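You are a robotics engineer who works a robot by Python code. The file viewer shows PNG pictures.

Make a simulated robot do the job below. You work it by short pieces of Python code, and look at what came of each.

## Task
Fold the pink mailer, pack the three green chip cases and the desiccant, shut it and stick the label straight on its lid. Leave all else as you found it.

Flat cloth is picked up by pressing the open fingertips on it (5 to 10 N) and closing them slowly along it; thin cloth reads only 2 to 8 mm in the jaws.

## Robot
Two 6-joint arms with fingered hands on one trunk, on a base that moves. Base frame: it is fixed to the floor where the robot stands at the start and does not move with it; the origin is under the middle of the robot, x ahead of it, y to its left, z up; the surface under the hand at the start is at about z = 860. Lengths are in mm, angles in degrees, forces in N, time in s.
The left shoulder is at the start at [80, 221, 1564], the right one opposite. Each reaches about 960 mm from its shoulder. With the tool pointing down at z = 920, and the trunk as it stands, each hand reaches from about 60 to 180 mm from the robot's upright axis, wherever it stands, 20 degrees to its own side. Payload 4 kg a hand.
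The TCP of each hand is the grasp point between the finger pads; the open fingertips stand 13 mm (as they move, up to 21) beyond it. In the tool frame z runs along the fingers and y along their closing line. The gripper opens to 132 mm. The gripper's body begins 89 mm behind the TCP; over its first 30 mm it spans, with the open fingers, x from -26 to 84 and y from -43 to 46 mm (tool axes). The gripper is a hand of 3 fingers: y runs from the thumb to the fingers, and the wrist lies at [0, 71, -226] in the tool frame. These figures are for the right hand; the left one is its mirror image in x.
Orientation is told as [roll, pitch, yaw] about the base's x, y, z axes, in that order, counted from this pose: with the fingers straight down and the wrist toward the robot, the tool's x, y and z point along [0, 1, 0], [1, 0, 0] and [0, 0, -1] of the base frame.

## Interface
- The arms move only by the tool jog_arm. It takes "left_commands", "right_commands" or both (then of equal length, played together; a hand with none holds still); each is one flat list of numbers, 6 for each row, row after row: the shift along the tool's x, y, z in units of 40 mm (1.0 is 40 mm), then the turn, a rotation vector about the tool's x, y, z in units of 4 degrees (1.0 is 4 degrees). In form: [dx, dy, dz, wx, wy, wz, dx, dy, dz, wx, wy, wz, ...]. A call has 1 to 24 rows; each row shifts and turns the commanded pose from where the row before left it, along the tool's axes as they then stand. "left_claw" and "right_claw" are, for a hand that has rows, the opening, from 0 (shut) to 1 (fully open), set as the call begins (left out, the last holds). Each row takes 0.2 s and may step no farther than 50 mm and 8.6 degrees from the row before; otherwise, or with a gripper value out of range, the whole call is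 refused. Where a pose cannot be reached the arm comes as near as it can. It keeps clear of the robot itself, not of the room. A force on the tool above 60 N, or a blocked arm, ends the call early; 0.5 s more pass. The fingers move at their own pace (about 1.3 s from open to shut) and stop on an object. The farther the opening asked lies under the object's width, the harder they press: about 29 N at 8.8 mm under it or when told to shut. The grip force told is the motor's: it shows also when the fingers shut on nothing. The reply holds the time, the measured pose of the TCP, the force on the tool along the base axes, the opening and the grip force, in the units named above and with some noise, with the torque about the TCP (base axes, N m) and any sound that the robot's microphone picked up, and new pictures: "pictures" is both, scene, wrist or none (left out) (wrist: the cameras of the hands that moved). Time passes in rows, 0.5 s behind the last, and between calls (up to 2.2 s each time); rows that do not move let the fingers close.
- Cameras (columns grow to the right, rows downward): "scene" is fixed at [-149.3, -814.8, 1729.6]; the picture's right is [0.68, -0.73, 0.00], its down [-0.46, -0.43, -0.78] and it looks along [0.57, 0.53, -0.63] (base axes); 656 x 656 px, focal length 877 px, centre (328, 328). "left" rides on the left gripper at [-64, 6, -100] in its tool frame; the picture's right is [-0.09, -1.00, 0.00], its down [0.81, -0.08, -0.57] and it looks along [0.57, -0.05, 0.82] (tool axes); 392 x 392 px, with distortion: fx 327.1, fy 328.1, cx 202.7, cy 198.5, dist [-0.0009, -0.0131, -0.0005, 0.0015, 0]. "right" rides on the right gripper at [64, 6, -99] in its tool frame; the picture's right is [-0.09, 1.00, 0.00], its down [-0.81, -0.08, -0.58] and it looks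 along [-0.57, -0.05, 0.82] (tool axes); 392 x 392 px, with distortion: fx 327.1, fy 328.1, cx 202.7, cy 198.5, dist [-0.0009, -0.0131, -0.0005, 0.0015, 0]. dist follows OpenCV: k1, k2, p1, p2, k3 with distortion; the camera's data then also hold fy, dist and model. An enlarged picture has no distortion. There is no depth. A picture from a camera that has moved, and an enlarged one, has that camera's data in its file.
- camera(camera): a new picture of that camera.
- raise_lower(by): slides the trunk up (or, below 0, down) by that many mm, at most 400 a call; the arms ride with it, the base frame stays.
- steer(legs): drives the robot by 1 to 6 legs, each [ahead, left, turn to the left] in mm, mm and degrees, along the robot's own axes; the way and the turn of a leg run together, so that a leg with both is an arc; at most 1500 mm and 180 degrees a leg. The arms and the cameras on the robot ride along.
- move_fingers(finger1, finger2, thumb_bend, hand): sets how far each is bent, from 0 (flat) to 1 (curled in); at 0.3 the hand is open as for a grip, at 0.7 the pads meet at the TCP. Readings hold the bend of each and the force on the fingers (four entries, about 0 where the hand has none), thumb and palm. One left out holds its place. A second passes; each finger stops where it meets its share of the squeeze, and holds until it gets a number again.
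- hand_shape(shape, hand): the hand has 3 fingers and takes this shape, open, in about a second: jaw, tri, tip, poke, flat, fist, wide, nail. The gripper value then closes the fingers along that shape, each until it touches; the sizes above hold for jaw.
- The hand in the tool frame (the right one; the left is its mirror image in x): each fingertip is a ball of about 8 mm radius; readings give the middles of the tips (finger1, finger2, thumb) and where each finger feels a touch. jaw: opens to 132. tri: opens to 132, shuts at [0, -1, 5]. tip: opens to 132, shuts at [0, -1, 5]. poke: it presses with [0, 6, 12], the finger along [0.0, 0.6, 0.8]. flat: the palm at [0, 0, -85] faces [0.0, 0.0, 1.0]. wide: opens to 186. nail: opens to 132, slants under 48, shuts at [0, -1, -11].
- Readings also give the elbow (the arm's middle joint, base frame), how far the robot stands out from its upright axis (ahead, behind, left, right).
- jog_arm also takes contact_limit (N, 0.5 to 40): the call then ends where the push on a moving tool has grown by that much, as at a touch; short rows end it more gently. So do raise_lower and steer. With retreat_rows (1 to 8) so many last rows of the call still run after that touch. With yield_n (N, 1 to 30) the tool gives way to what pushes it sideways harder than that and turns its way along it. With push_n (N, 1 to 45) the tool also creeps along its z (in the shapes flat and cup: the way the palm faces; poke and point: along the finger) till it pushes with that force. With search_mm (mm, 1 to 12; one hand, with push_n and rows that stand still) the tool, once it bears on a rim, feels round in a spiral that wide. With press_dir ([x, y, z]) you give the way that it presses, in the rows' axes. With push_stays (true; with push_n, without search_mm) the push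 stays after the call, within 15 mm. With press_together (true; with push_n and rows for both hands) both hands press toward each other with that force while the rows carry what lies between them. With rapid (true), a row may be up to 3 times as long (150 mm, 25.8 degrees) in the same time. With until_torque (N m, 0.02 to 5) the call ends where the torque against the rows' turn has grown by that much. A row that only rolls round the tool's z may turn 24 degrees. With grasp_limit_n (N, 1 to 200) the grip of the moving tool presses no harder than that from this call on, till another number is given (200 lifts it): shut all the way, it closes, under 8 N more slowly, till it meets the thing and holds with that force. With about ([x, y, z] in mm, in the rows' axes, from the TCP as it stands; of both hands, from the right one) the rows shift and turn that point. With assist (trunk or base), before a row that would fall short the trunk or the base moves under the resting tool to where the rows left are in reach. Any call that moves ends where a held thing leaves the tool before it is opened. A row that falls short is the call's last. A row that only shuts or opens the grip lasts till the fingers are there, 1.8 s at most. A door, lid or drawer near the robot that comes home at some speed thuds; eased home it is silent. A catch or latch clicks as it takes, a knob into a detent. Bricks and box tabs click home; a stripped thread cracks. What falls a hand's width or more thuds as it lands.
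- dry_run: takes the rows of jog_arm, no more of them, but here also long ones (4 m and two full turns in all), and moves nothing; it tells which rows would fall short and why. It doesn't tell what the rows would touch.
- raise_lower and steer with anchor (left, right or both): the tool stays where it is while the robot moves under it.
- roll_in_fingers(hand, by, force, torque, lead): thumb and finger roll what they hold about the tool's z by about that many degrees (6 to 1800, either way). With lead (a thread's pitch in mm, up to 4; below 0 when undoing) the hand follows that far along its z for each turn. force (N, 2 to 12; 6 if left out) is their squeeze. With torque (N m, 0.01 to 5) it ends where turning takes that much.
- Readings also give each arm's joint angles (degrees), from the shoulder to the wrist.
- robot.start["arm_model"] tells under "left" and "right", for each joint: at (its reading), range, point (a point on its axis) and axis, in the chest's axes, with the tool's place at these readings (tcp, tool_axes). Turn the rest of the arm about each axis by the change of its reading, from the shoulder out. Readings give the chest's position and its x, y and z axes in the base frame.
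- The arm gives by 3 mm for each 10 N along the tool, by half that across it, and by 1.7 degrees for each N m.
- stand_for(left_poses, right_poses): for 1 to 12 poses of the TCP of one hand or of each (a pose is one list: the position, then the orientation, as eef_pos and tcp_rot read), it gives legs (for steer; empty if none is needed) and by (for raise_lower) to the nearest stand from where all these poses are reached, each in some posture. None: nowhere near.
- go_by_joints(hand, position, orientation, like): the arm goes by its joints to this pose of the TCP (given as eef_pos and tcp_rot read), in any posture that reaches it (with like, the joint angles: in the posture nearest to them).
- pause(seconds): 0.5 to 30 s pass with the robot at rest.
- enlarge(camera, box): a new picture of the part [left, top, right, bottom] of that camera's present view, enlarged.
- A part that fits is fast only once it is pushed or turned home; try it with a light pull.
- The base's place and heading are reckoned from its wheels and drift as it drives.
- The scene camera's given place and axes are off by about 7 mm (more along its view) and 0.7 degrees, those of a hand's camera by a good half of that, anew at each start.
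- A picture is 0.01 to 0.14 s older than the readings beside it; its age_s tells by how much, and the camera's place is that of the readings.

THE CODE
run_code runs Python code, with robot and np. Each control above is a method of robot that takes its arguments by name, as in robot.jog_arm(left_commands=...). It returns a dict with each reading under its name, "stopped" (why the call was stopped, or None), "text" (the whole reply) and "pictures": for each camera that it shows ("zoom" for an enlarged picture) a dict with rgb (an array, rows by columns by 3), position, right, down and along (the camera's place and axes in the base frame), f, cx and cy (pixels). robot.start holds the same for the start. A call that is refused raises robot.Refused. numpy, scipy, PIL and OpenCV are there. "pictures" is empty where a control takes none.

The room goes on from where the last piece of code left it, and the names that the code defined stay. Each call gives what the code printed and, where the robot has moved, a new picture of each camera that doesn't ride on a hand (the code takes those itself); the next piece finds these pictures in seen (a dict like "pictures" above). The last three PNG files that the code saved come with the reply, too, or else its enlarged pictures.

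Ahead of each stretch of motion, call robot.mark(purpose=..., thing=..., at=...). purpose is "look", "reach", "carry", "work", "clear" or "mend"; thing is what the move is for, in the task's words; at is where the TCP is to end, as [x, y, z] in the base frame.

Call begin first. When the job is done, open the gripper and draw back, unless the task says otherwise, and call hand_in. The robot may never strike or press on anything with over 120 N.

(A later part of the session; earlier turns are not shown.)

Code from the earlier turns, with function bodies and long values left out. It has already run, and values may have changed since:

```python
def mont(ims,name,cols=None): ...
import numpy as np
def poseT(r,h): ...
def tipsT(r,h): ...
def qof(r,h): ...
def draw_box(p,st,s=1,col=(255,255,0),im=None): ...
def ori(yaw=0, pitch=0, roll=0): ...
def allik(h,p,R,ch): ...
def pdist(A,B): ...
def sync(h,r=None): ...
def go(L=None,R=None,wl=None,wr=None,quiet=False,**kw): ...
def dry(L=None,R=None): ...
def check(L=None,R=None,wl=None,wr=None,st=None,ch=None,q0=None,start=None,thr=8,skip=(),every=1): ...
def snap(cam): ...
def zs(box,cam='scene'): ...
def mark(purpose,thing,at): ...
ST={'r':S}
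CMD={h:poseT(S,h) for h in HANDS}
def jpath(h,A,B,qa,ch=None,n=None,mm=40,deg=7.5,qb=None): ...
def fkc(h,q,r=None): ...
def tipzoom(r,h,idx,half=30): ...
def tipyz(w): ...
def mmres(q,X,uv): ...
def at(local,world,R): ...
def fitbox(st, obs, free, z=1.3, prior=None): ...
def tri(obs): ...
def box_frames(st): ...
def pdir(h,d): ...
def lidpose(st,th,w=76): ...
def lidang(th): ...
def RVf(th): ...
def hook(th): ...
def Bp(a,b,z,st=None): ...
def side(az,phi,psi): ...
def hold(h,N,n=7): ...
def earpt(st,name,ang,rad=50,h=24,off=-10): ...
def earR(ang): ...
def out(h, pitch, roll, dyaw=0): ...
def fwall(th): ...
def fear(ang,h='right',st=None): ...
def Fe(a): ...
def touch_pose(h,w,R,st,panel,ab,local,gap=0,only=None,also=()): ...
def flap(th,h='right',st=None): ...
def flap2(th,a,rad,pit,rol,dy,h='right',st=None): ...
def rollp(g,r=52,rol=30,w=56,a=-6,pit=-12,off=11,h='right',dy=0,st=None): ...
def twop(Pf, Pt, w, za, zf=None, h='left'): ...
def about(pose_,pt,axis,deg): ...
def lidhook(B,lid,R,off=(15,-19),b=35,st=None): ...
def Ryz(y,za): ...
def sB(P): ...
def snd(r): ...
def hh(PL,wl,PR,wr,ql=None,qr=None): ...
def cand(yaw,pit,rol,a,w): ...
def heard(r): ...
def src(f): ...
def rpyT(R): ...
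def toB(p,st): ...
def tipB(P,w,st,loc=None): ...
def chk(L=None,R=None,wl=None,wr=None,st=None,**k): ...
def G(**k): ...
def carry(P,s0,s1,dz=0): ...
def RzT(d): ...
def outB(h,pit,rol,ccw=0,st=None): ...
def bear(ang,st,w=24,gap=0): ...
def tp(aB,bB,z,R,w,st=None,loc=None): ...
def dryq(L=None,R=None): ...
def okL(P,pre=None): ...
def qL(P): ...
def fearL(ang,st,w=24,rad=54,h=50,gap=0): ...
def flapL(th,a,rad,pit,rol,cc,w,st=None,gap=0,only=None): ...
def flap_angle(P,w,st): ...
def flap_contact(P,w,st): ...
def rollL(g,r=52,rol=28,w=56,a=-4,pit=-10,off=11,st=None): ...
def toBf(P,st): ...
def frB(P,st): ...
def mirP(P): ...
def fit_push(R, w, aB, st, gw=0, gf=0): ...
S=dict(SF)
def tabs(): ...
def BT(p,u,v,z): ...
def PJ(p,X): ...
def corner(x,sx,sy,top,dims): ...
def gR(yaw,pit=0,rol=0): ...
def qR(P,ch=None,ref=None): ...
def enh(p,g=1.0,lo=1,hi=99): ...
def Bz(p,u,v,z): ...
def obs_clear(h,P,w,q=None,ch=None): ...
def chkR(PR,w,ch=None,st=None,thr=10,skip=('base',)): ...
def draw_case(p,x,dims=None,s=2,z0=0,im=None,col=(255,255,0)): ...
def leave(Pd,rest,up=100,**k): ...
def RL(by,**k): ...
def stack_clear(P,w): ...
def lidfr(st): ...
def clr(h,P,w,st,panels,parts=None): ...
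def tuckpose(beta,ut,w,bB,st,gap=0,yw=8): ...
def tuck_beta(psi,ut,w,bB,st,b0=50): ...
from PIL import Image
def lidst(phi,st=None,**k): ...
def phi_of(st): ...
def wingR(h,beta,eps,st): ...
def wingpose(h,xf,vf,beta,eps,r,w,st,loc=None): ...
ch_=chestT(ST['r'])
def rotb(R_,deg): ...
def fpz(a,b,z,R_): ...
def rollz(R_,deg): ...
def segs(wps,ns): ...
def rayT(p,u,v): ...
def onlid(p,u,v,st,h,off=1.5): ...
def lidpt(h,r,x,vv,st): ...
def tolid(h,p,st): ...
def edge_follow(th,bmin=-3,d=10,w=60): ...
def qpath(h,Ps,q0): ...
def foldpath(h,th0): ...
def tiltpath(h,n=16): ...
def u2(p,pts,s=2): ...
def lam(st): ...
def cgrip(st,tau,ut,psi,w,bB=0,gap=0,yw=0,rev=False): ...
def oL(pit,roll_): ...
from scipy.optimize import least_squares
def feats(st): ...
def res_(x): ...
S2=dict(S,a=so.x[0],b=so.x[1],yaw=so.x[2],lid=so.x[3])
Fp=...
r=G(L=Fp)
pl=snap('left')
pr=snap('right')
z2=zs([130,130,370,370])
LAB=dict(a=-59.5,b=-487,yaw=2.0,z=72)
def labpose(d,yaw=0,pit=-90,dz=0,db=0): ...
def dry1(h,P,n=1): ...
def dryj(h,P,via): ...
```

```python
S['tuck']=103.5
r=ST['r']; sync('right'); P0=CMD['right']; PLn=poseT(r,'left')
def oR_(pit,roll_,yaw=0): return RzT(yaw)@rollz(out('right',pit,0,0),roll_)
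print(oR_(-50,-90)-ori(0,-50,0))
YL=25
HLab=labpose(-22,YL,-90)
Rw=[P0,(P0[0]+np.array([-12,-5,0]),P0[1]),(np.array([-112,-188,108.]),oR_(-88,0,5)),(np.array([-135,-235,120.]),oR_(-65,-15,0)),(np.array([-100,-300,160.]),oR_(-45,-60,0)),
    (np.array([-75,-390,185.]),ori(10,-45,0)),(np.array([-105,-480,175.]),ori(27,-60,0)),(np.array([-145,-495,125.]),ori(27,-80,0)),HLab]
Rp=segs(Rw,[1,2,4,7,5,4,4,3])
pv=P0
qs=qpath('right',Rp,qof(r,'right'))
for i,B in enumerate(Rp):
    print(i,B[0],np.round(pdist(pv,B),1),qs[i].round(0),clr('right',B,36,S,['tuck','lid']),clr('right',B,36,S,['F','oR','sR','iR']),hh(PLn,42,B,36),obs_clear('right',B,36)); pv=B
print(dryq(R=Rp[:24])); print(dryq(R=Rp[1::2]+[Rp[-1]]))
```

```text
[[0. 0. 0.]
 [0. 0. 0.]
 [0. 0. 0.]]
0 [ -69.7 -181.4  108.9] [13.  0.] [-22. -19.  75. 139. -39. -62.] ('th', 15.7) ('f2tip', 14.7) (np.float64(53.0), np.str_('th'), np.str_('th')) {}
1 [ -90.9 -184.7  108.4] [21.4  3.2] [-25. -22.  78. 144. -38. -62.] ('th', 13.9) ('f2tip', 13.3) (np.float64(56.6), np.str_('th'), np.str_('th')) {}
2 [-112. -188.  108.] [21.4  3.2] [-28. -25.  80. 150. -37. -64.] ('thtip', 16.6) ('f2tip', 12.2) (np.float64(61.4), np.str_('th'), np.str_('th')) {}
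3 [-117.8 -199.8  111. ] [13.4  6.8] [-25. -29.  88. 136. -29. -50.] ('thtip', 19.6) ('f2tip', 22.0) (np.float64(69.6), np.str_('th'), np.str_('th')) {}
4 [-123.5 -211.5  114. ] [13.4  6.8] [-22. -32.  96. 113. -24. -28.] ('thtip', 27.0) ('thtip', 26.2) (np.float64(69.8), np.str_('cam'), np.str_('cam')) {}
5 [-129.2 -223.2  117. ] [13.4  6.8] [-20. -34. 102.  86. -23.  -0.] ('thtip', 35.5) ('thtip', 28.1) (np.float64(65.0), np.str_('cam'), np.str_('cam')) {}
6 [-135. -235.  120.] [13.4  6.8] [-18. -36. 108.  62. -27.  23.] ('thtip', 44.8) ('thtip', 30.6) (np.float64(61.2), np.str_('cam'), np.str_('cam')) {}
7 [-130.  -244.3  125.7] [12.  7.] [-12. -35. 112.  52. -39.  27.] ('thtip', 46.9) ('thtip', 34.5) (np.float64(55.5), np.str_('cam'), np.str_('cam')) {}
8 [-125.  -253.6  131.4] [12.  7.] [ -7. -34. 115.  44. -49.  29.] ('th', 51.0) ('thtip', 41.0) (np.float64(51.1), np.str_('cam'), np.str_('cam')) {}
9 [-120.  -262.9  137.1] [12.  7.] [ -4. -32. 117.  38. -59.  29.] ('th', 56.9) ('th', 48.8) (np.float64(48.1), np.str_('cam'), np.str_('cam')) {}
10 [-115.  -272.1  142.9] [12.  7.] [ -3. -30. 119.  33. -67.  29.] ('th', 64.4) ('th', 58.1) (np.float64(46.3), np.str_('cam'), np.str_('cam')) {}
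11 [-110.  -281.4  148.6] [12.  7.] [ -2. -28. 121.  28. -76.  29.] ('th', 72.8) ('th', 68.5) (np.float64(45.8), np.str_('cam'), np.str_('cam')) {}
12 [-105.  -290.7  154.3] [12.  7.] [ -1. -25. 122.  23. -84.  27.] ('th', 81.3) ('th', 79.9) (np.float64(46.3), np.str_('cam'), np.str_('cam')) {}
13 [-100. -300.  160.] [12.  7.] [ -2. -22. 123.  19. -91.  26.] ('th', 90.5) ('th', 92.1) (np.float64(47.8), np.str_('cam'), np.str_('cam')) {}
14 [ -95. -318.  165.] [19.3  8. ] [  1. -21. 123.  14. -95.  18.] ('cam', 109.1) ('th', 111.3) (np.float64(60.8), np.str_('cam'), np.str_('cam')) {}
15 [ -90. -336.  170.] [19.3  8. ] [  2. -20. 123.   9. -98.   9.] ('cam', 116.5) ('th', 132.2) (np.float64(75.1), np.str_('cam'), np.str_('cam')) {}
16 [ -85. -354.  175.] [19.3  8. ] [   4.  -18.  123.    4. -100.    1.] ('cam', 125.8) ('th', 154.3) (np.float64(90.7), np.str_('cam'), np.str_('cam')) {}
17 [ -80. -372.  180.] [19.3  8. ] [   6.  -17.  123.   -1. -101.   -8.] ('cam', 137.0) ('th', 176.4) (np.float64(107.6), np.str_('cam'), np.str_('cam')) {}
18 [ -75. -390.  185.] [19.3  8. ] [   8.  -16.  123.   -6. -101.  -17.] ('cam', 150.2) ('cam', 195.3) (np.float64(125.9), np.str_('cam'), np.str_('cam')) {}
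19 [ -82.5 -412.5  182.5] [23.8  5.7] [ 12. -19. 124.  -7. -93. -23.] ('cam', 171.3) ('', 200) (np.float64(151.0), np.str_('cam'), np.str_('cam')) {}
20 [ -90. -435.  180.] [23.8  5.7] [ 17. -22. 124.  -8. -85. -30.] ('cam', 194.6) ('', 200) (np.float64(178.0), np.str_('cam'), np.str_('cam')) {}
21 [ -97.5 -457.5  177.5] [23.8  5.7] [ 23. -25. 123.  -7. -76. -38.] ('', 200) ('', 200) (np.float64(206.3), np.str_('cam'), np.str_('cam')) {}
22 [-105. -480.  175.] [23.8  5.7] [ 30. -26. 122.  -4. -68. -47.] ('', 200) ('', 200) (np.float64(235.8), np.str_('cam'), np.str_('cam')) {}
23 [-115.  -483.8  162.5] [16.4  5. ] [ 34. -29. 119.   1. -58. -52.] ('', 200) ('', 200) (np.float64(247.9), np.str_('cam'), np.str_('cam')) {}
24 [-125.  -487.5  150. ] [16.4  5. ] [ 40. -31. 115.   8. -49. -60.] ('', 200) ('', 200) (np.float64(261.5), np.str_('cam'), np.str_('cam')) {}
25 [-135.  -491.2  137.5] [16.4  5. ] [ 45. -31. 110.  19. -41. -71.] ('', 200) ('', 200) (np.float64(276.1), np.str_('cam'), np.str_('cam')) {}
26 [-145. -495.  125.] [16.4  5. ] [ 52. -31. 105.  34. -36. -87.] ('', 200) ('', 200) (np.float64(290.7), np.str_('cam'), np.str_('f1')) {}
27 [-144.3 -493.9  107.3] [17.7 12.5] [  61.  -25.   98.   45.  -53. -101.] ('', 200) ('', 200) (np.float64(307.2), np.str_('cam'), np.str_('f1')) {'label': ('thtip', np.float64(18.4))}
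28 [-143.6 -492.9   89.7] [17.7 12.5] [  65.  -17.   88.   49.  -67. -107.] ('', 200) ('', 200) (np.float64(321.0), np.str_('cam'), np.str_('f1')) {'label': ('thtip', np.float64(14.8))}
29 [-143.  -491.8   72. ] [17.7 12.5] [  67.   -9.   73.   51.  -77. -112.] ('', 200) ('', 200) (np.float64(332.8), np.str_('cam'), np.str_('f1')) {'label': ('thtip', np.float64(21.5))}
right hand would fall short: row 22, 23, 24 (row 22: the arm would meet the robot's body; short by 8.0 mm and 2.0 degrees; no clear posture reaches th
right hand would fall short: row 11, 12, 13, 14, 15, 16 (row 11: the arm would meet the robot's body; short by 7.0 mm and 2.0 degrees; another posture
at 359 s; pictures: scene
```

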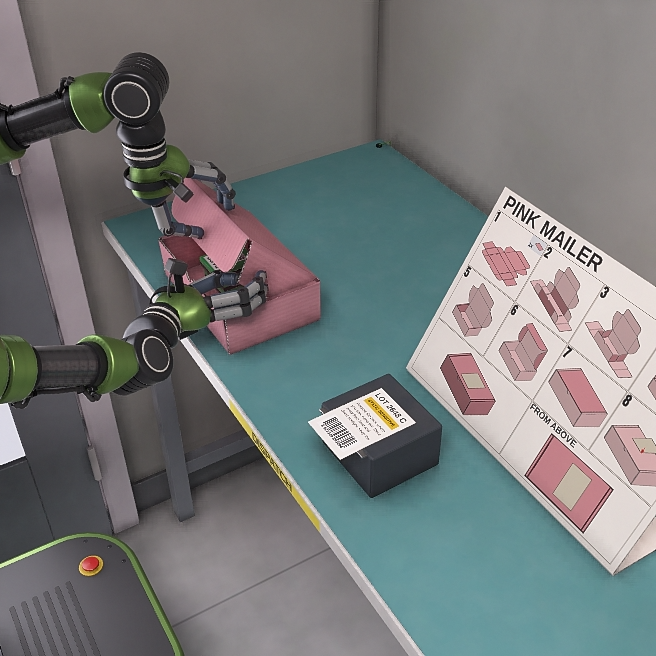

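```python
def yp(yaw,pit): return RzT(yaw)@ori(0,pit,0)
Rw=[P0,(P0[0]+np.array([-12,-5,0]),P0[1]),(np.array([-112,-188,108.]),oR_(-88,0,5)),(np.array([-128,-238,120.]),oR_(-65,-15,0)),(np.array([-90,-310,155.]),oR_(-48,-60,5)),
    (np.array([-60,-400,170.]),yp(22,-52)),(np.array([-100,-485,165.]),yp(32,-65)),(np.array([-143,-497,120.]),yp(29,-82)),HLab]
Rp=segs(Rw,[1,2,4,7,6,4,3,3])
pv=P0
qs=qpath('right',Rp,qof(r,'right'))
for i,B in enumerate(Rp):
    print(i,B[0],np.round(pdist(pv,B),1),qs[i].round(0),clr('right',B,36,S,['tuck','lid']),clr('right',B,36,S,['F','oR','sR','iR']),hh(PLn,42,B,36)[0],obs_clear('right',B,36)); pv=B
print(dryq(R=Rp[:24])); print(dryq(R=Rp[1::2]+[Rp[-1]]))
```

```text
0 [ -69.7 -181.4  108.9] [13.  0.] [-22. -19.  75. 139. -39. -62.] ('th', 15.7) ('f2tip', 14.7) 53.0 {}
1 [ -90.9 -184.7  108.4] [21.4  3.2] [-25. -22.  78. 144. -38. -62.] ('th', 13.9) ('f2tip', 13.3) 56.6 {}
2 [-112. -188.  108.] [21.4  3.2] [-28. -25.  80. 150. -37. -64.] ('thtip', 16.6) ('f2tip', 12.2) 61.4 {}
3 [-116.  -200.5  111. ] [13.5  6.8] [-24. -29.  88. 135. -29. -49.] ('thtip', 18.8) ('f2tip', 22.5) 69.6 {}
4 [-120. -213.  114.] [13.5  6.8] [-21. -31.  96. 111. -25. -26.] ('thtip', 25.3) ('thtip', 26.2) 68.2 {}
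5 [-124.  -225.5  117. ] [13.5  6.8] [-18. -34. 102.  85. -25.   0.] ('thtip', 32.7) ('thtip', 27.0) 62.8 {}
6 [-128. -238.  120.] [13.5  6.8] [-16. -35. 108.  62. -29.  22.] ('thtip', 41.4) ('thtip', 28.7) 58.7 {}
7 [-122.6 -248.3  125. ] [12.7  7.2] [ -9. -34. 111.  53. -41.  24.] ('th', 45.1) ('th', 33.6) 55.6 {}
8 [-117.1 -258.6  130. ] [12.7  7.2] [ -4. -33. 113.  46. -51.  24.] ('th', 51.1) ('th', 40.3) 53.8 {}
9 [-111.7 -268.9  135. ] [12.7  7.2] [ -1. -31. 116.  40. -60.  23.] ('th', 59.0) ('th', 49.0) 53.4 {}
10 [-106.3 -279.1  140. ] [12.7  7.2] [  1. -29. 117.  35. -69.  21.] ('th', 68.4) ('th', 59.0) 54.2 {}
11 [-100.9 -289.4  145. ] [12.7  7.2] [  3. -27. 119.  30. -76.  20.] ('th', 78.3) ('th', 70.4) 56.1 {}
12 [ -95.4 -299.7  150. ] [12.7  7.2] [  3. -24. 120.  25. -83.  18.] ('th', 88.4) ('th', 83.1) 58.9 {}
13 [ -90. -310.  155.] [12.7  7.2] [  3. -22. 121.  20. -90.  15.] ('th', 99.5) ('th', 96.8) 62.6 {}
14 [ -85.  -325.   157.5] [16.   7.2] [  7. -21. 120.  18. -92.   5.] ('cam', 114.7) ('th', 113.5) 78.2 {}
15 [ -80. -340.  160.] [16.   7.2] [ 10. -20. 120.  16. -94.  -5.] ('cam', 125.4) ('th', 131.5) 94.9 {}
16 [ -75.  -355.   162.5] [16.   7.2] [ 13. -18. 119.  14. -95. -15.] ('cam', 137.8) ('th', 149.2) 112.8 {}
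17 [ -70. -370.  165.] [16.   7.2] [ 16. -17. 118.  12. -95. -24.] ('cam', 151.6) ('thtip', 166.9) 131.6 {}
18 [ -65.  -385.   167.5] [16.   7.2] [ 19. -15. 118.  10. -95. -34.] ('f1tip', 165.1) ('thtip', 184.5) 151.5 {}
19 [ -60. -400.  170.] [16.   7.2] [ 22. -14. 117.   8. -94. -43.] ('f1', 177.5) ('f1tip', 199.5) 172.1 {}
20 [ -70.  -421.2  168.8] [23.5  4.1] [ 29. -14. 115.  12. -92. -52.] ('f1tip', 198.3) ('', 200) 201.9 {}
21 [ -80.  -442.5  167.5] [23.5  4.1] [ 36. -14. 113.  16. -91. -62.] ('', 200) ('', 200) 232.1 {}
22 [ -90.  -463.8  166.2] [23.5  4.1] [ 43. -13. 111.  21. -91. -71.] ('', 200) ('', 200) 262.5 {}
23 [-100. -485.  165.] [23.5  4.1] [ 49. -11. 107.  25. -92. -79.] ('', 200) ('', 200) 292.6 {}
24 [-114.3 -489.   150. ] [21.1  5.8] [ 54. -12. 103.  30. -88. -86.] ('', 200) ('', 200) 299.5 {}
25 [-128.7 -493.   135. ] [21.1  5.8] [ 59. -13.  97.  36. -86. -93.] ('', 200) ('', 200) 307.9 {}
26 [-143. -497.  120.] [21.1  5.8] [  65.  -12.   91.   42.  -84. -100.] ('', 200) ('', 200) 317.6 {'label': ('thtip', np.float64(24.4))}
27 [-143.  -495.3  104. ] [16.1  2.7] [  65.  -11.   86.   45.  -82. -104.] ('', 200) ('', 200) 322.0 {'label': ('thtip', np.float64(16.0))}
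28 [-143.  -493.5   88. ] [16.1  2.7] [  66.  -10.   80.   48.  -79. -108.] ('', 200) ('', 200) 327.0 {'label': ('thtip', np.float64(14.8))}
29 [-143.  -491.8   72. ] [16.1  2.7] [  67.   -9.   73.   51.  -77. -112.] ('', 200) ('', 200) 332.8 {'label': ('thtip', np.float64(21.5))}
ok
ok
at 359 s; pictures: scene
```

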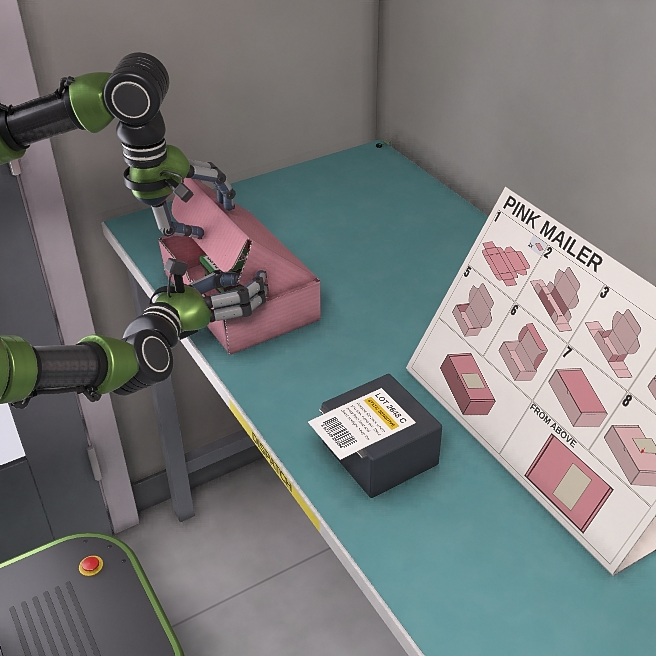

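```python
Rp=segs(Rw,[1,2,4,6,5,3,3,3])
mx=max(pdist(a,b)[1] for a,b in zip(Rp[:-1],Rp[1:])); print(len(Rp),mx,dryq(R=Rp[:24]))
assert mx<8.62
mark('reach','label',Rp[23][0])
r=G(R=Rp[:24],wr=36)
print([tolid('left',t,S) for t in tipsT(r,'left')])
pl=snap('left'); pr=snap('right')
mont([draw_box(pl,S,2),Image.fromarray(pr['rgb']).resize((784,784))],'h.png')
z2=zs([130,130,370,370]); draw_box(z2,S,2).save('b.png')
```

```text
27 8.617115743998095 ok
t 364.2 stopped: None {}
  left p [-75.3 -85.  174.3] rpy [  0.4 -38.    1.2] dcmd [-0.8 -3.1  2. ] [0.3 0.1 0.1] F [-1.5  0.4  2. ] M [-0.   0.1 -0. ] w 42.7 gf 0.0 ff [0.2, 0.0, 0.0, 0.0, 2.8, 0.1] q [ -33.   -5.  113.    1. -110.   35.]
  right p [-146.4 -497.6  120.1] rpy [ -2.5 -81.8  31.3] dcmd [-3.4 -0.6  0.1] [-0.4 -0.  -0.1] F [-0.6 -0.4 -0.7] M [0. 0. 0.] w 35.7 gf 0.0 ff [0.1, 0.0, 0.0, 0.0, 0.0, 0.1] q [  66.  -13.   92.   42.  -85. -101.]
  extra {'left_touch': [None, None, [-4.1, -33.5, 14.1]], "right joints allow a turn about the tool's z of": [50.0, -60.0]}
[array([ 146.5, -125.4,  -10.8]), array([ 146.1, -101.4,  -10.8]), array([ 151.9, -114. ,   48.5])]
at 364 s; pictures: scene, h.png, b.png
```

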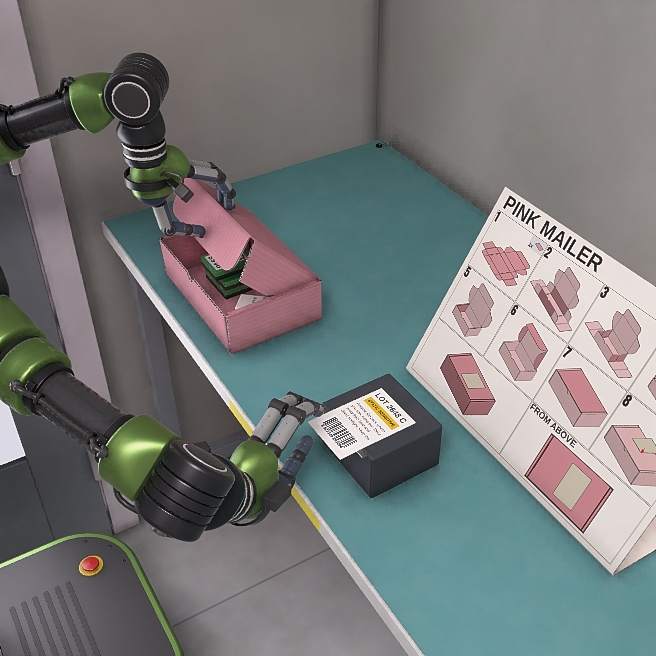

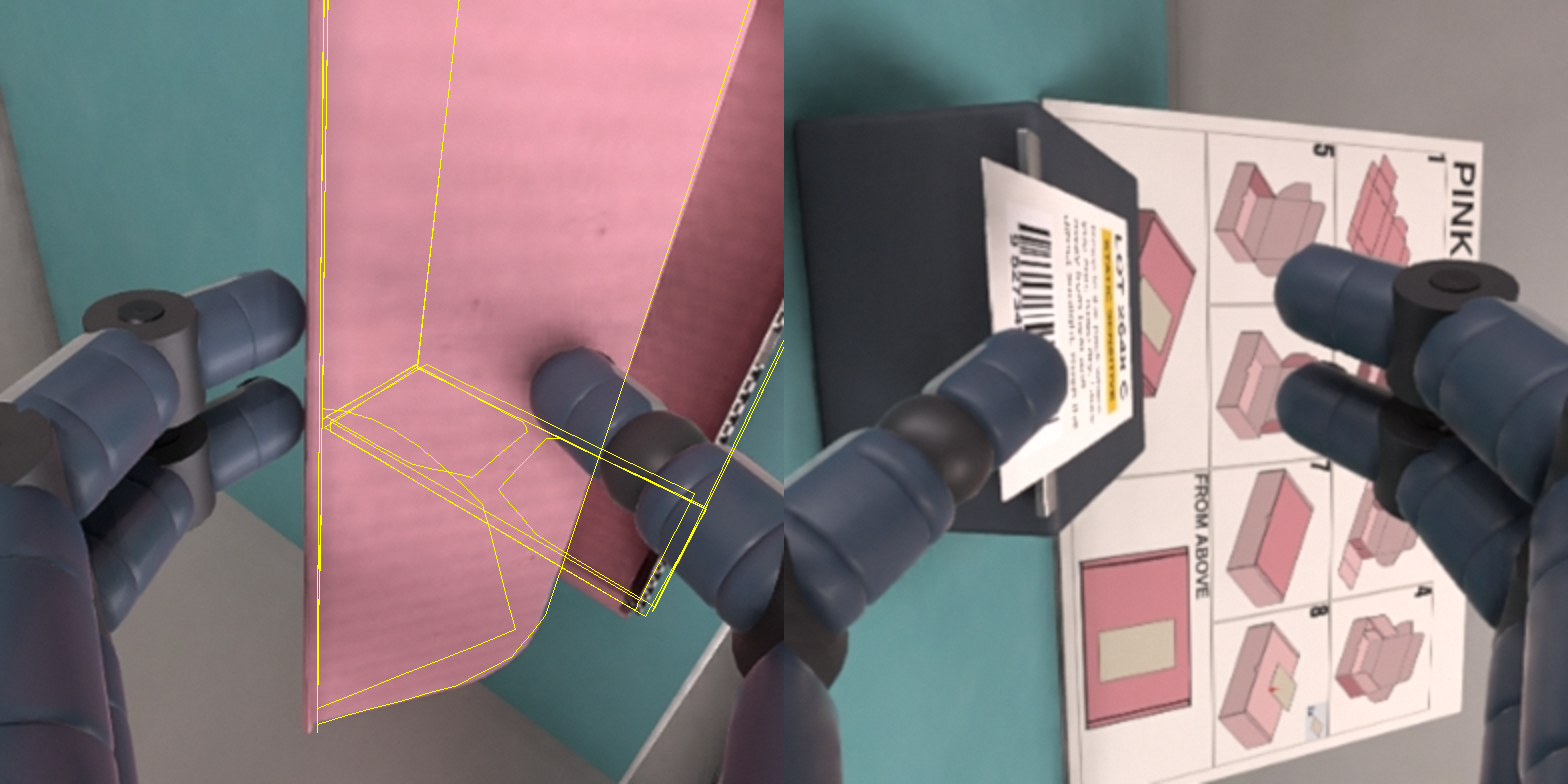

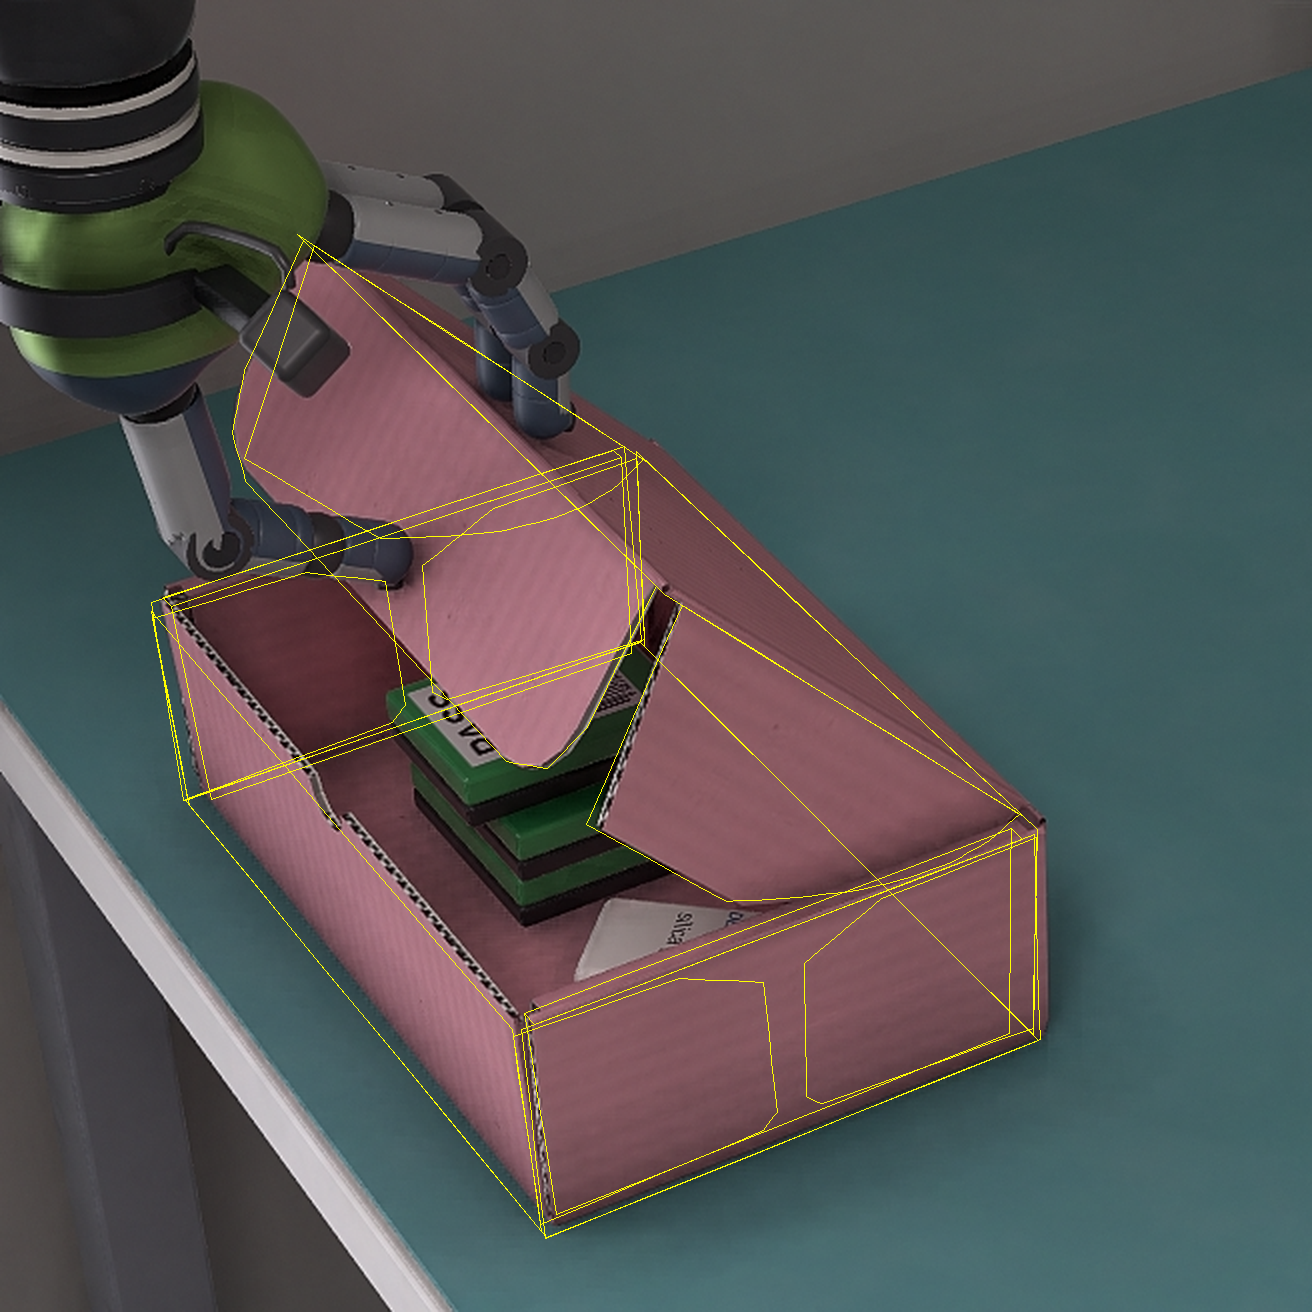

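```python
f0_=np.array([PJ(z2,X) for X in feats(S)])*2
d_=np.array([[9,-13],[8,-12],[6,-10],[9,-12]])
def res_(x):
    st=dict(S,a=x[0],b=x[1],yaw=x[2])
    return (np.array([PJ(z2,X) for X in feats(st)])[:4]*2-f0_[:4]-d_).ravel()
so=least_squares(res_,[S['a'],S['b'],S['yaw']]); print(so.x,so.fun)
S2=dict(S,a=so.x[0],b=so.x[1],yaw=so.x[2]); S2=lidst(43.6,S2,tuck=100.5)
print([tolid('left',t,S2) for t in tipsT(r,'left')])
mont([draw_box(pl,S2,3)],'h.png'); draw_box(z2,S2,2).save('b.png')
```

```text
[-36.2 -77.4   1.3] [ 1.3  2.2 -0.  -1.2  1.  -1.  -2.2  0.7]
[array([ 149.6, -129. ,   -8.8]), array([ 149.2, -105. ,   -8.8]), array([ 155.5, -117.7,   50.4])]
at 364 s; pictures: h.png, b.png
```

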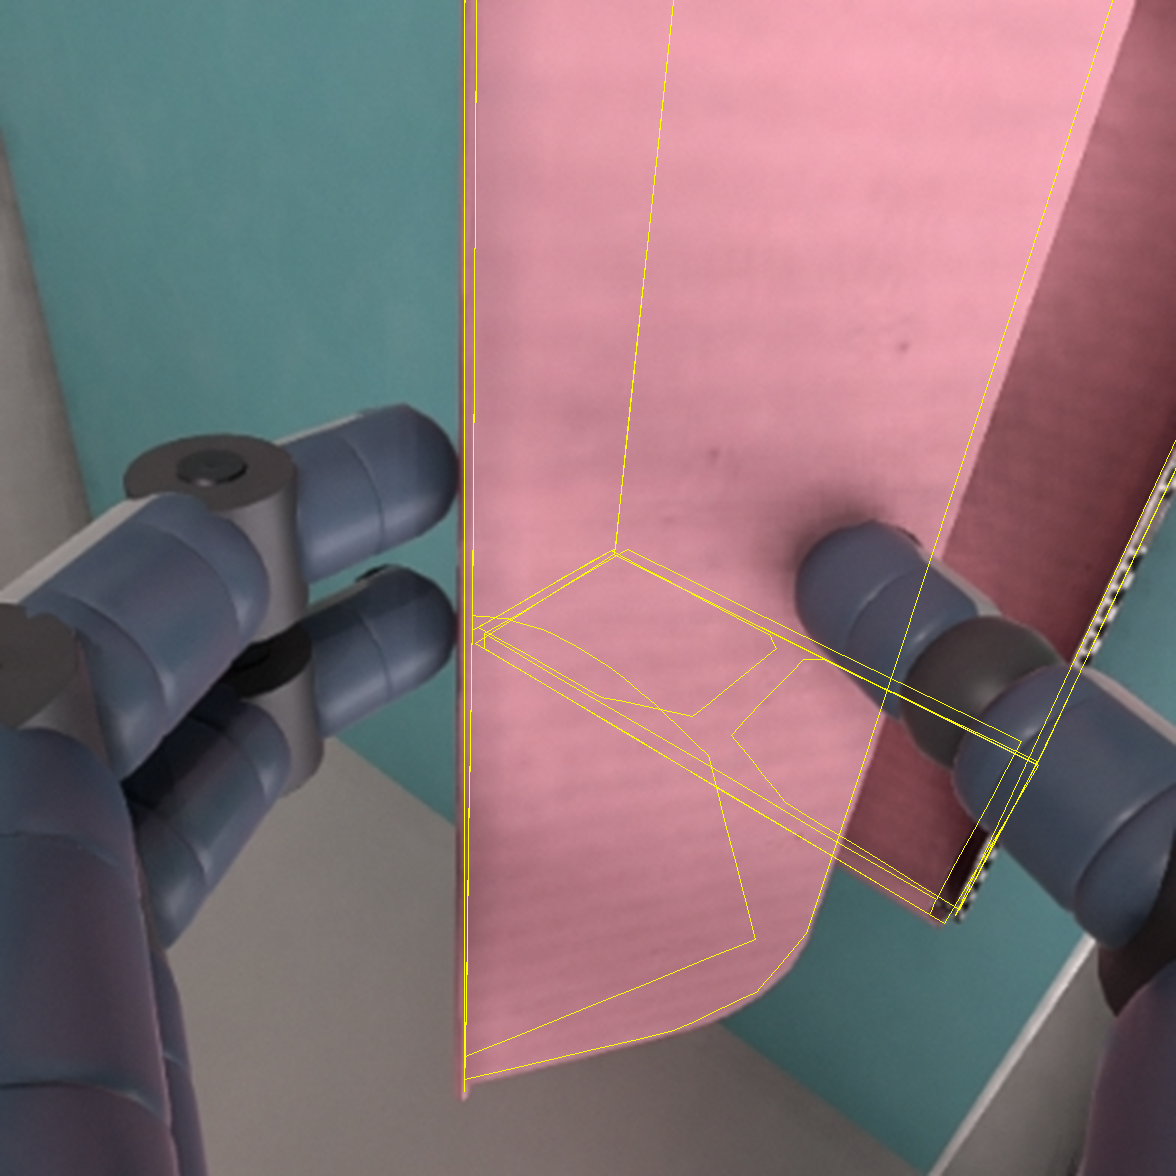

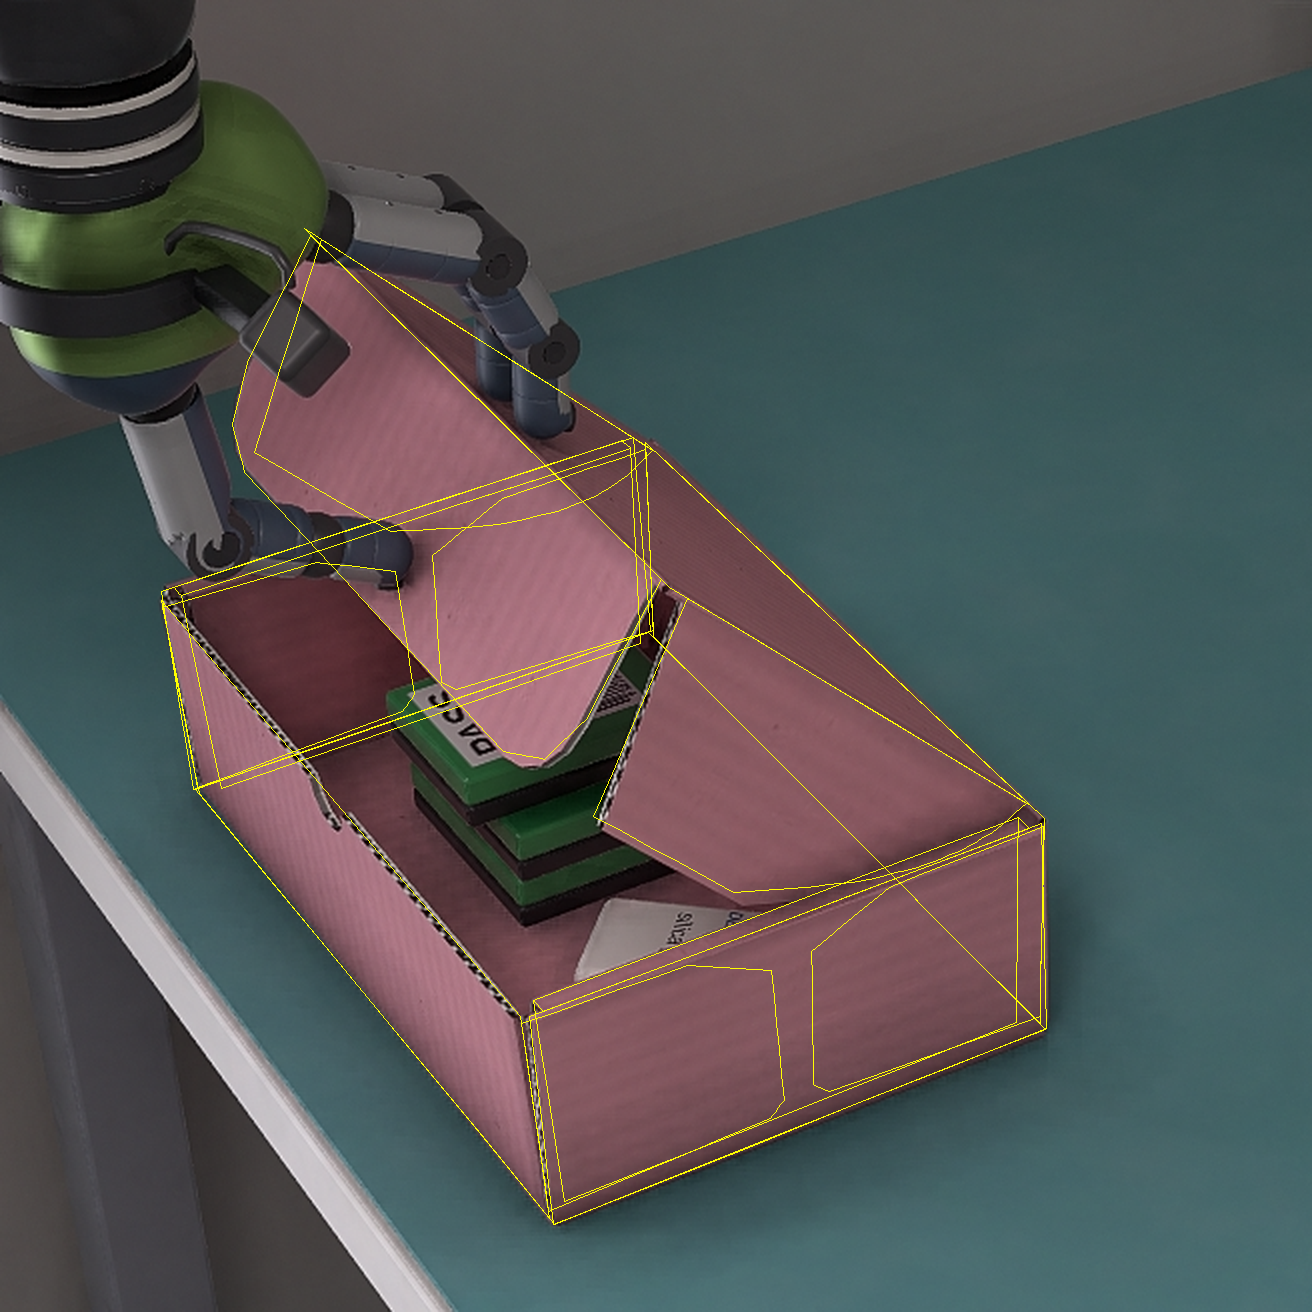

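```python
S.update(S2); sync('left')
def cg2(l_,tau,psi,st0,bB=-7,w=42.5,vf=-9.0):
    st=lidst(90-l_,st0,tuck=tau); t=np.radians(tau); sep=w+16.7
    ut=(sep*np.sin(np.radians(psi))+vf+9.6*np.cos(t))/np.sin(t)
    return cgrip(st,tau,ut,psi,w,bB=bB),st,ut
print(cg2(46.4,100.5,84.4,S)[0][0],CMD['left'][0])
Dp=[];sts=[]
for l_ in np.linspace(46.4,27,11)[1:]:
    tau=np.interp(l_,[39,46.4],[107.5,100.5]); psi=np.interp(l_,[35,46.4],[70,84.4])
    P,st,ut=cg2(l_,tau,psi,S); Dp.append(P); sts.append(st)
    print(round(l_,1),round(tau,1),round(psi,1),round(ut,1),P[0],tolid('left',P[0]+P[1]@np.array([0,29.2,5]),st),clr('left',P,42.5,st,['F']))
print(qpath('left',Dp,qof(r,'left')).T.round(0)); print(dryq(L=Dp))
mark('work','shut the pink mailer lid',Dp[-1][0])
r=G(L=Dp)
S.update(sts[-1])
print([tolid('left',t,S) for t in tipsT(r,'left')])
pl=snap('left')
mont([draw_box(pl,S,3)],'h.png')
z2=zs([130,130,370,370]); draw_box(z2,S,2).save('b.png')
```

```text
[-75.1 -85.2 173.7] [-75.3 -85.  174.3]
44.5 102.3 81.9 48.7 [-76.1 -85.3 167.8] [ 144.7 -117.5   -8.8] ('th', 65.3)
42.5 104.2 79.5 48.3 [-76.9 -85.3 161.9] [ 140.7 -117.5   -8.8] ('th', 59.6)
40.6 106.0 77.0 47.9 [-77.5 -85.3 156.2] [ 136.8 -117.5   -8.7] ('th', 54.1)
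38.6 107.5 74.6 47.4 [-78.  -85.3 150.8] [ 133.2 -117.5   -8.7] ('th', 48.9)
36.7 107.5 72.1 46.6 [-79.4 -85.3 146.3] [ 131.1 -117.5   -8.6] ('th', 44.4)
34.8 107.5 70.0 45.9 [-80.8 -85.4 141.9] [ 129.2 -117.5   -8.6] ('th', 39.9)
32.8 107.5 70.0 45.9 [-83.  -85.4 137.5] [ 129.2 -117.5   -8.6] ('th', 34.4)
30.9 107.5 70.0 45.9 [-85.1 -85.5 133.1] [ 129.2 -117.5   -8.6] ('th', 28.9)
28.9 107.5 70.0 45.9 [-87.  -85.5 128.6] [ 129.2 -117.5   -8.6] ('th', 23.4)
27.0 107.5 70.0 45.9 [-88.8 -85.5 124. ] [ 129.2 -117.5   -8.6] ('th', 17.9)
[[ -32.  -32.  -32.  -32.  -32.  -32.  -33.  -34.  -35.  -36.]
 [  -4.   -4.   -4.   -4.   -4.   -4.   -6.   -7.   -8.   -9.]
 [ 112.  111.  110.  109.  108.  108.  108.  108.  108.  108.]
 [   2.    2.    2.    2.    3.    3.    2.    1.   -1.   -2.]
 [-110. -109. -109. -109. -108. -108. -105. -102.  -99.  -96.]
 [  34.   34.   34.   34.   34.   34.   35.   35.   36.   37.]]
ok
t 366.7 stopped: None {}
  left p [-88.  -84.4 124.4] rpy [ -0.2 -43.    1.7] dcmd [0.8 1.2 0.4] [-0.1 -0.   0.3] F [-1.9 -0.4  3. ] M [-0. -0.  0.] w 43.7 gf 5.5 ff [2.4, 3.0, 0.0, 0.0, 3.1, 0.0] q [-36. -10. 109.  -2. -96.  38.]
  right p [-145.8 -498.3  120.6] rpy [ -2.4 -81.5  31. ] dcmd [-2.8 -1.3  0.6] [-0.5  0.3 -0.3] F [-0.1 -0.   0.5] M [-0. -0.  0.] w 35.7 gf 0.1 ff [0.0, 0.1, 0.0, 0.0, 0.1, 0.1] q [  66.  -13.   92.   42.  -85. -101.]
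  extra {'left_touch': [[-10.7, 22.8, 7.0], [12.1, 23.1, 7.5], [0.3, -24.8, 8.9]], "left joints allow a turn about the tool's z of": [220.0, -110.0]}
[array([ 129. , -127.9,   -9.2]), array([ 128.6, -103.9,   -8.9]), array([ 149.7, -116. ,   44.5])]
at 367 s; pictures: scene, h.png, b.png
```

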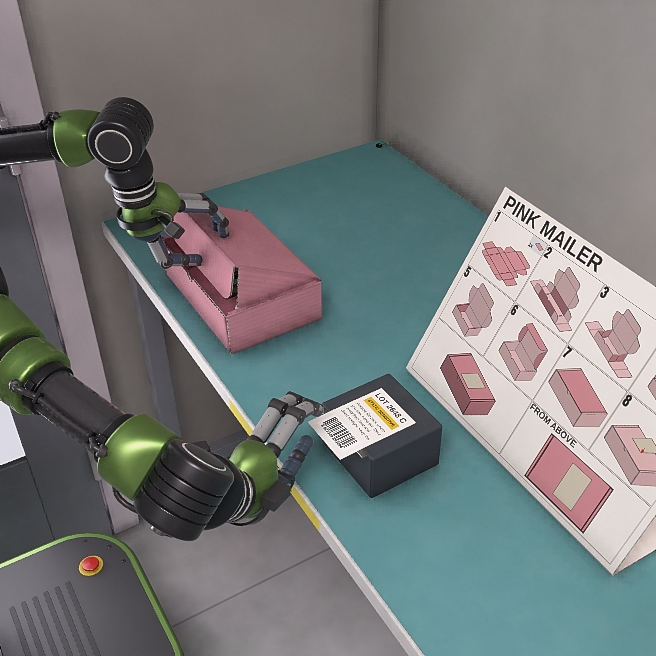

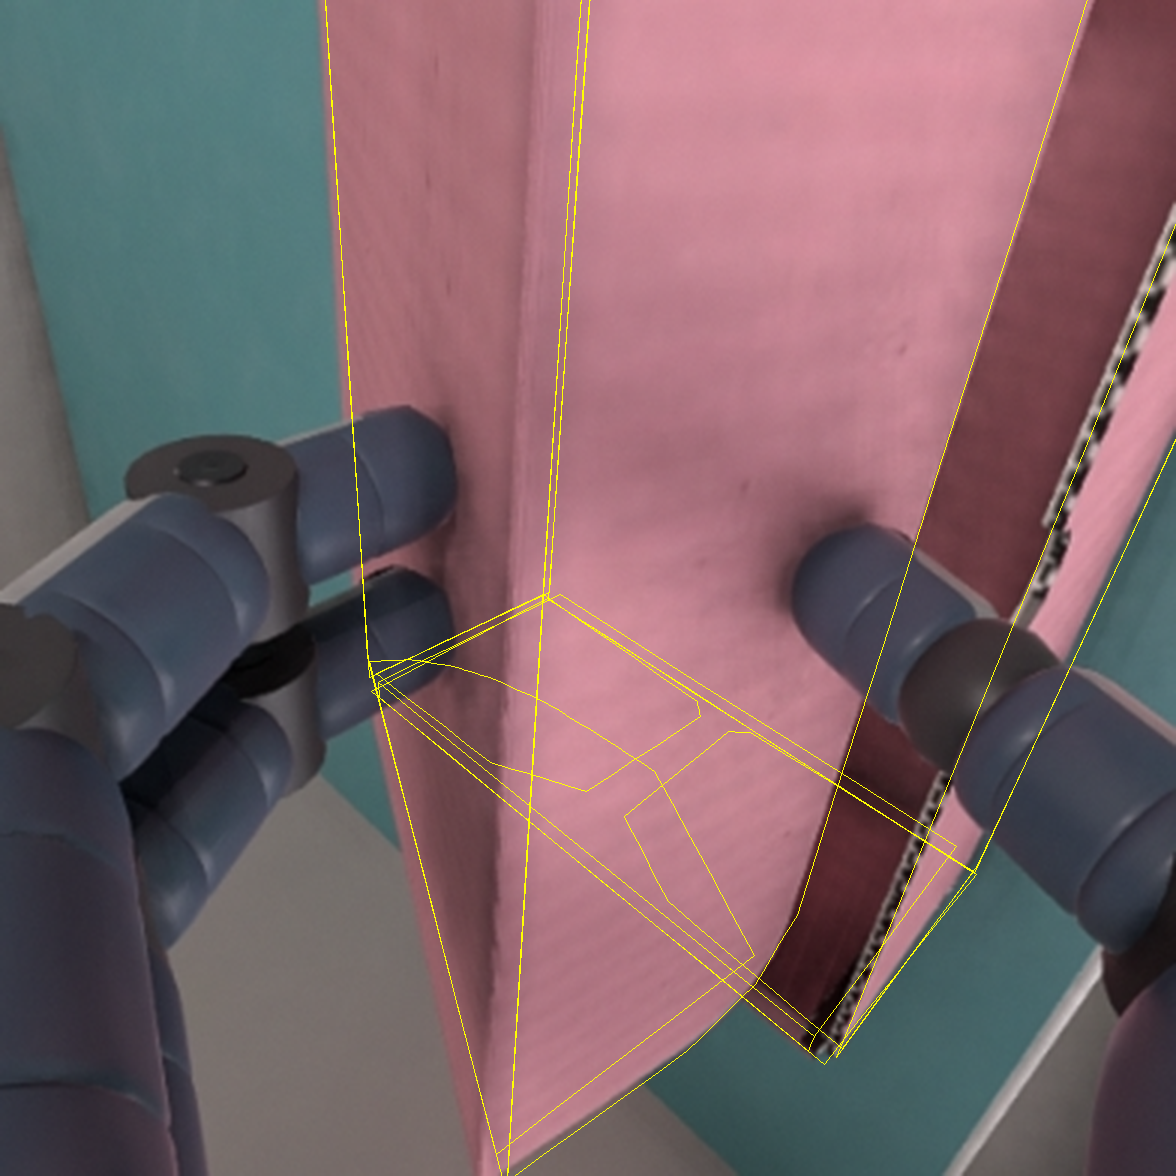

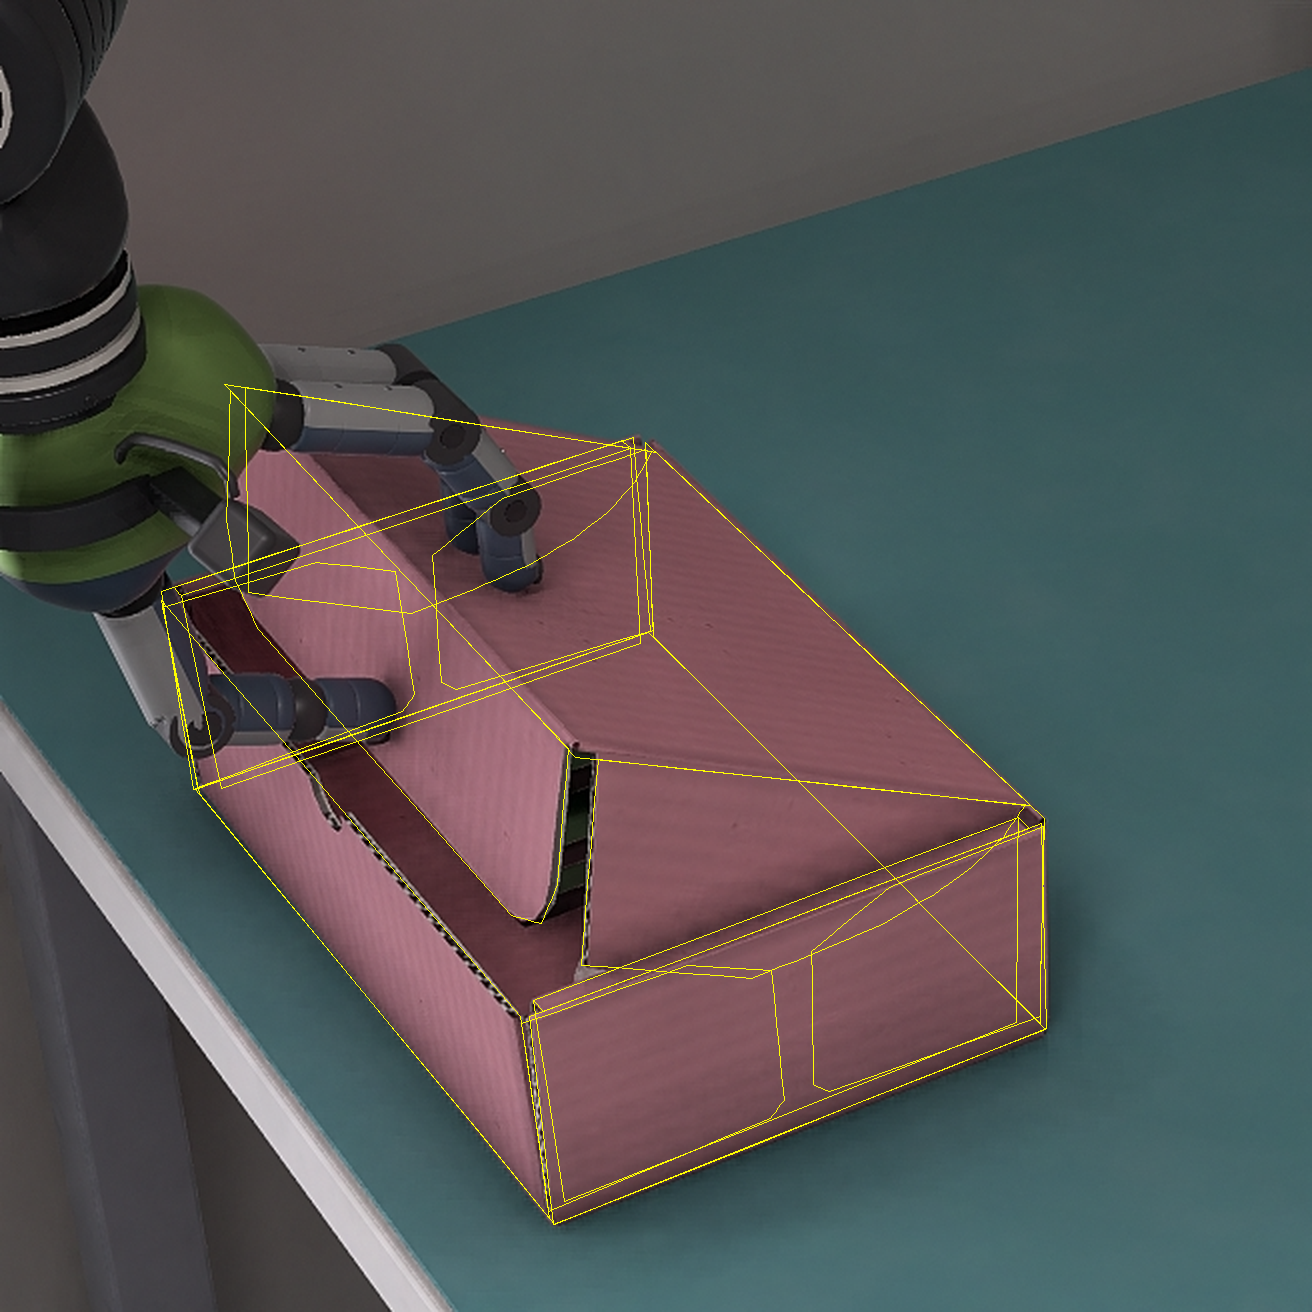

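```python
def fpose(l_,psi,st0,rf=129,bB=-7,w=42.5,vf=-9.0):
    st=lidst(90-l_,st0); o,u,s,v=lidfr(st)
    R_=RzT(st['yaw'])@ori(0,l_-psi,0)
    return (o+u*rf+v*vf+s*bB-R_@np.array([0,8+w/2,5.]),R_),st
print(fpose(27,70,S)[0][0],CMD['left'][0])
seq=[(25,70),(23,70),(21.3,69),(20,63),(18.5,57),(16.5,51),(14,45),(11,39),(8,34),(5,30),(2.5,27),(0.8,25),(-0.3,24),(-1.2,23)]
Dp=[];sts=[]
for l_,psi in seq:
    P,st=fpose(l_,psi,S); Dp.append(P); sts.append(st)
    print(l_,psi,P[0],clr('left',P,42.5,st,['F']),clr('left',P,42.5,st,['lid'],['th']))
print(qpath('left',Dp,qof(r,'left')).T.round(0)); print(dryq(L=Dp))
```

```text
[-88.5 -85.5 124.2] [-88.8 -85.5 124. ]
25 70 [-90.1 -85.6 119.5] ('th', 12.5) ('thtip', 36.4)
23 70 [-91.7 -85.6 114.6] ('th', 6.8) ('thtip', 36.4)
21.3 69 [-93.1 -85.6 110.9] ('th', 2.7) ('thtip', 36.0)
20 63 [-95.8 -85.7 110.2] ('thtip', 3.7) ('thtip', 33.4)
18.5 57 [-98.3 -85.7 109.1] ('thtip', 3.9) ('thtip', 30.8)
16.5 51 [-100.9  -85.8  106.8] ('thtip', 4.0) ('thtip', 28.4)
14 45 [-103.5  -85.9  103.1] ('thtip', 4.0) ('thtip', 26.3)
11 39 [-105.9  -85.9   98.1] ('thtip', 4.3) ('thtip', 24.5)
8 34 [-107.8  -86.    92.5] ('thtip', 5.3) ('thtip', 23.3)
5 30 [-109.2  -86.    86.3] ('thtip', 6.9) ('thtip', 22.6)
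2.5 27 [-110.  -86.   81.] ('thtip', 8.0) ('thtip', 22.2)
0.8 25 [-110.4  -86.    77.3] ('thtip', 8.6) ('thtip', 22.0)
-0.3 24 [-110.6  -86.    74.8] ('thtip', 8.8) ('thtip', 22.0)
-1.2 23 [-110.7  -86.    72.8] ('thtip', 9.0) ('thtip', 21.9)
[[ -37.  -38.  -38.  -36.  -35.  -34.  -33.  -32.  -31.  -31.  -31.  -31.  -31.  -31.]
 [ -10.  -11.  -12.  -10.   -8.   -7.   -5.   -4.   -3.   -3.   -3.   -3.   -3.   -3.]
 [ 108.  107.  107.  106.  106.  105.  103.  102.  100.   99.   98.   97.   97.   96.]
 [  -3.   -4.   -5.   -2.    1.    3.    5.    7.    8.    9.    9.    9.    9.    9.]
 [ -93.  -90.  -89.  -94.  -99. -103. -106. -108. -109. -109. -108. -108. -107. -107.]
 [  38.   39.   40.   38.   37.   36.   35.   35.   34.   34.   34.   34.   34.   34.]]
ok
at 367 s; pictures: scene
```

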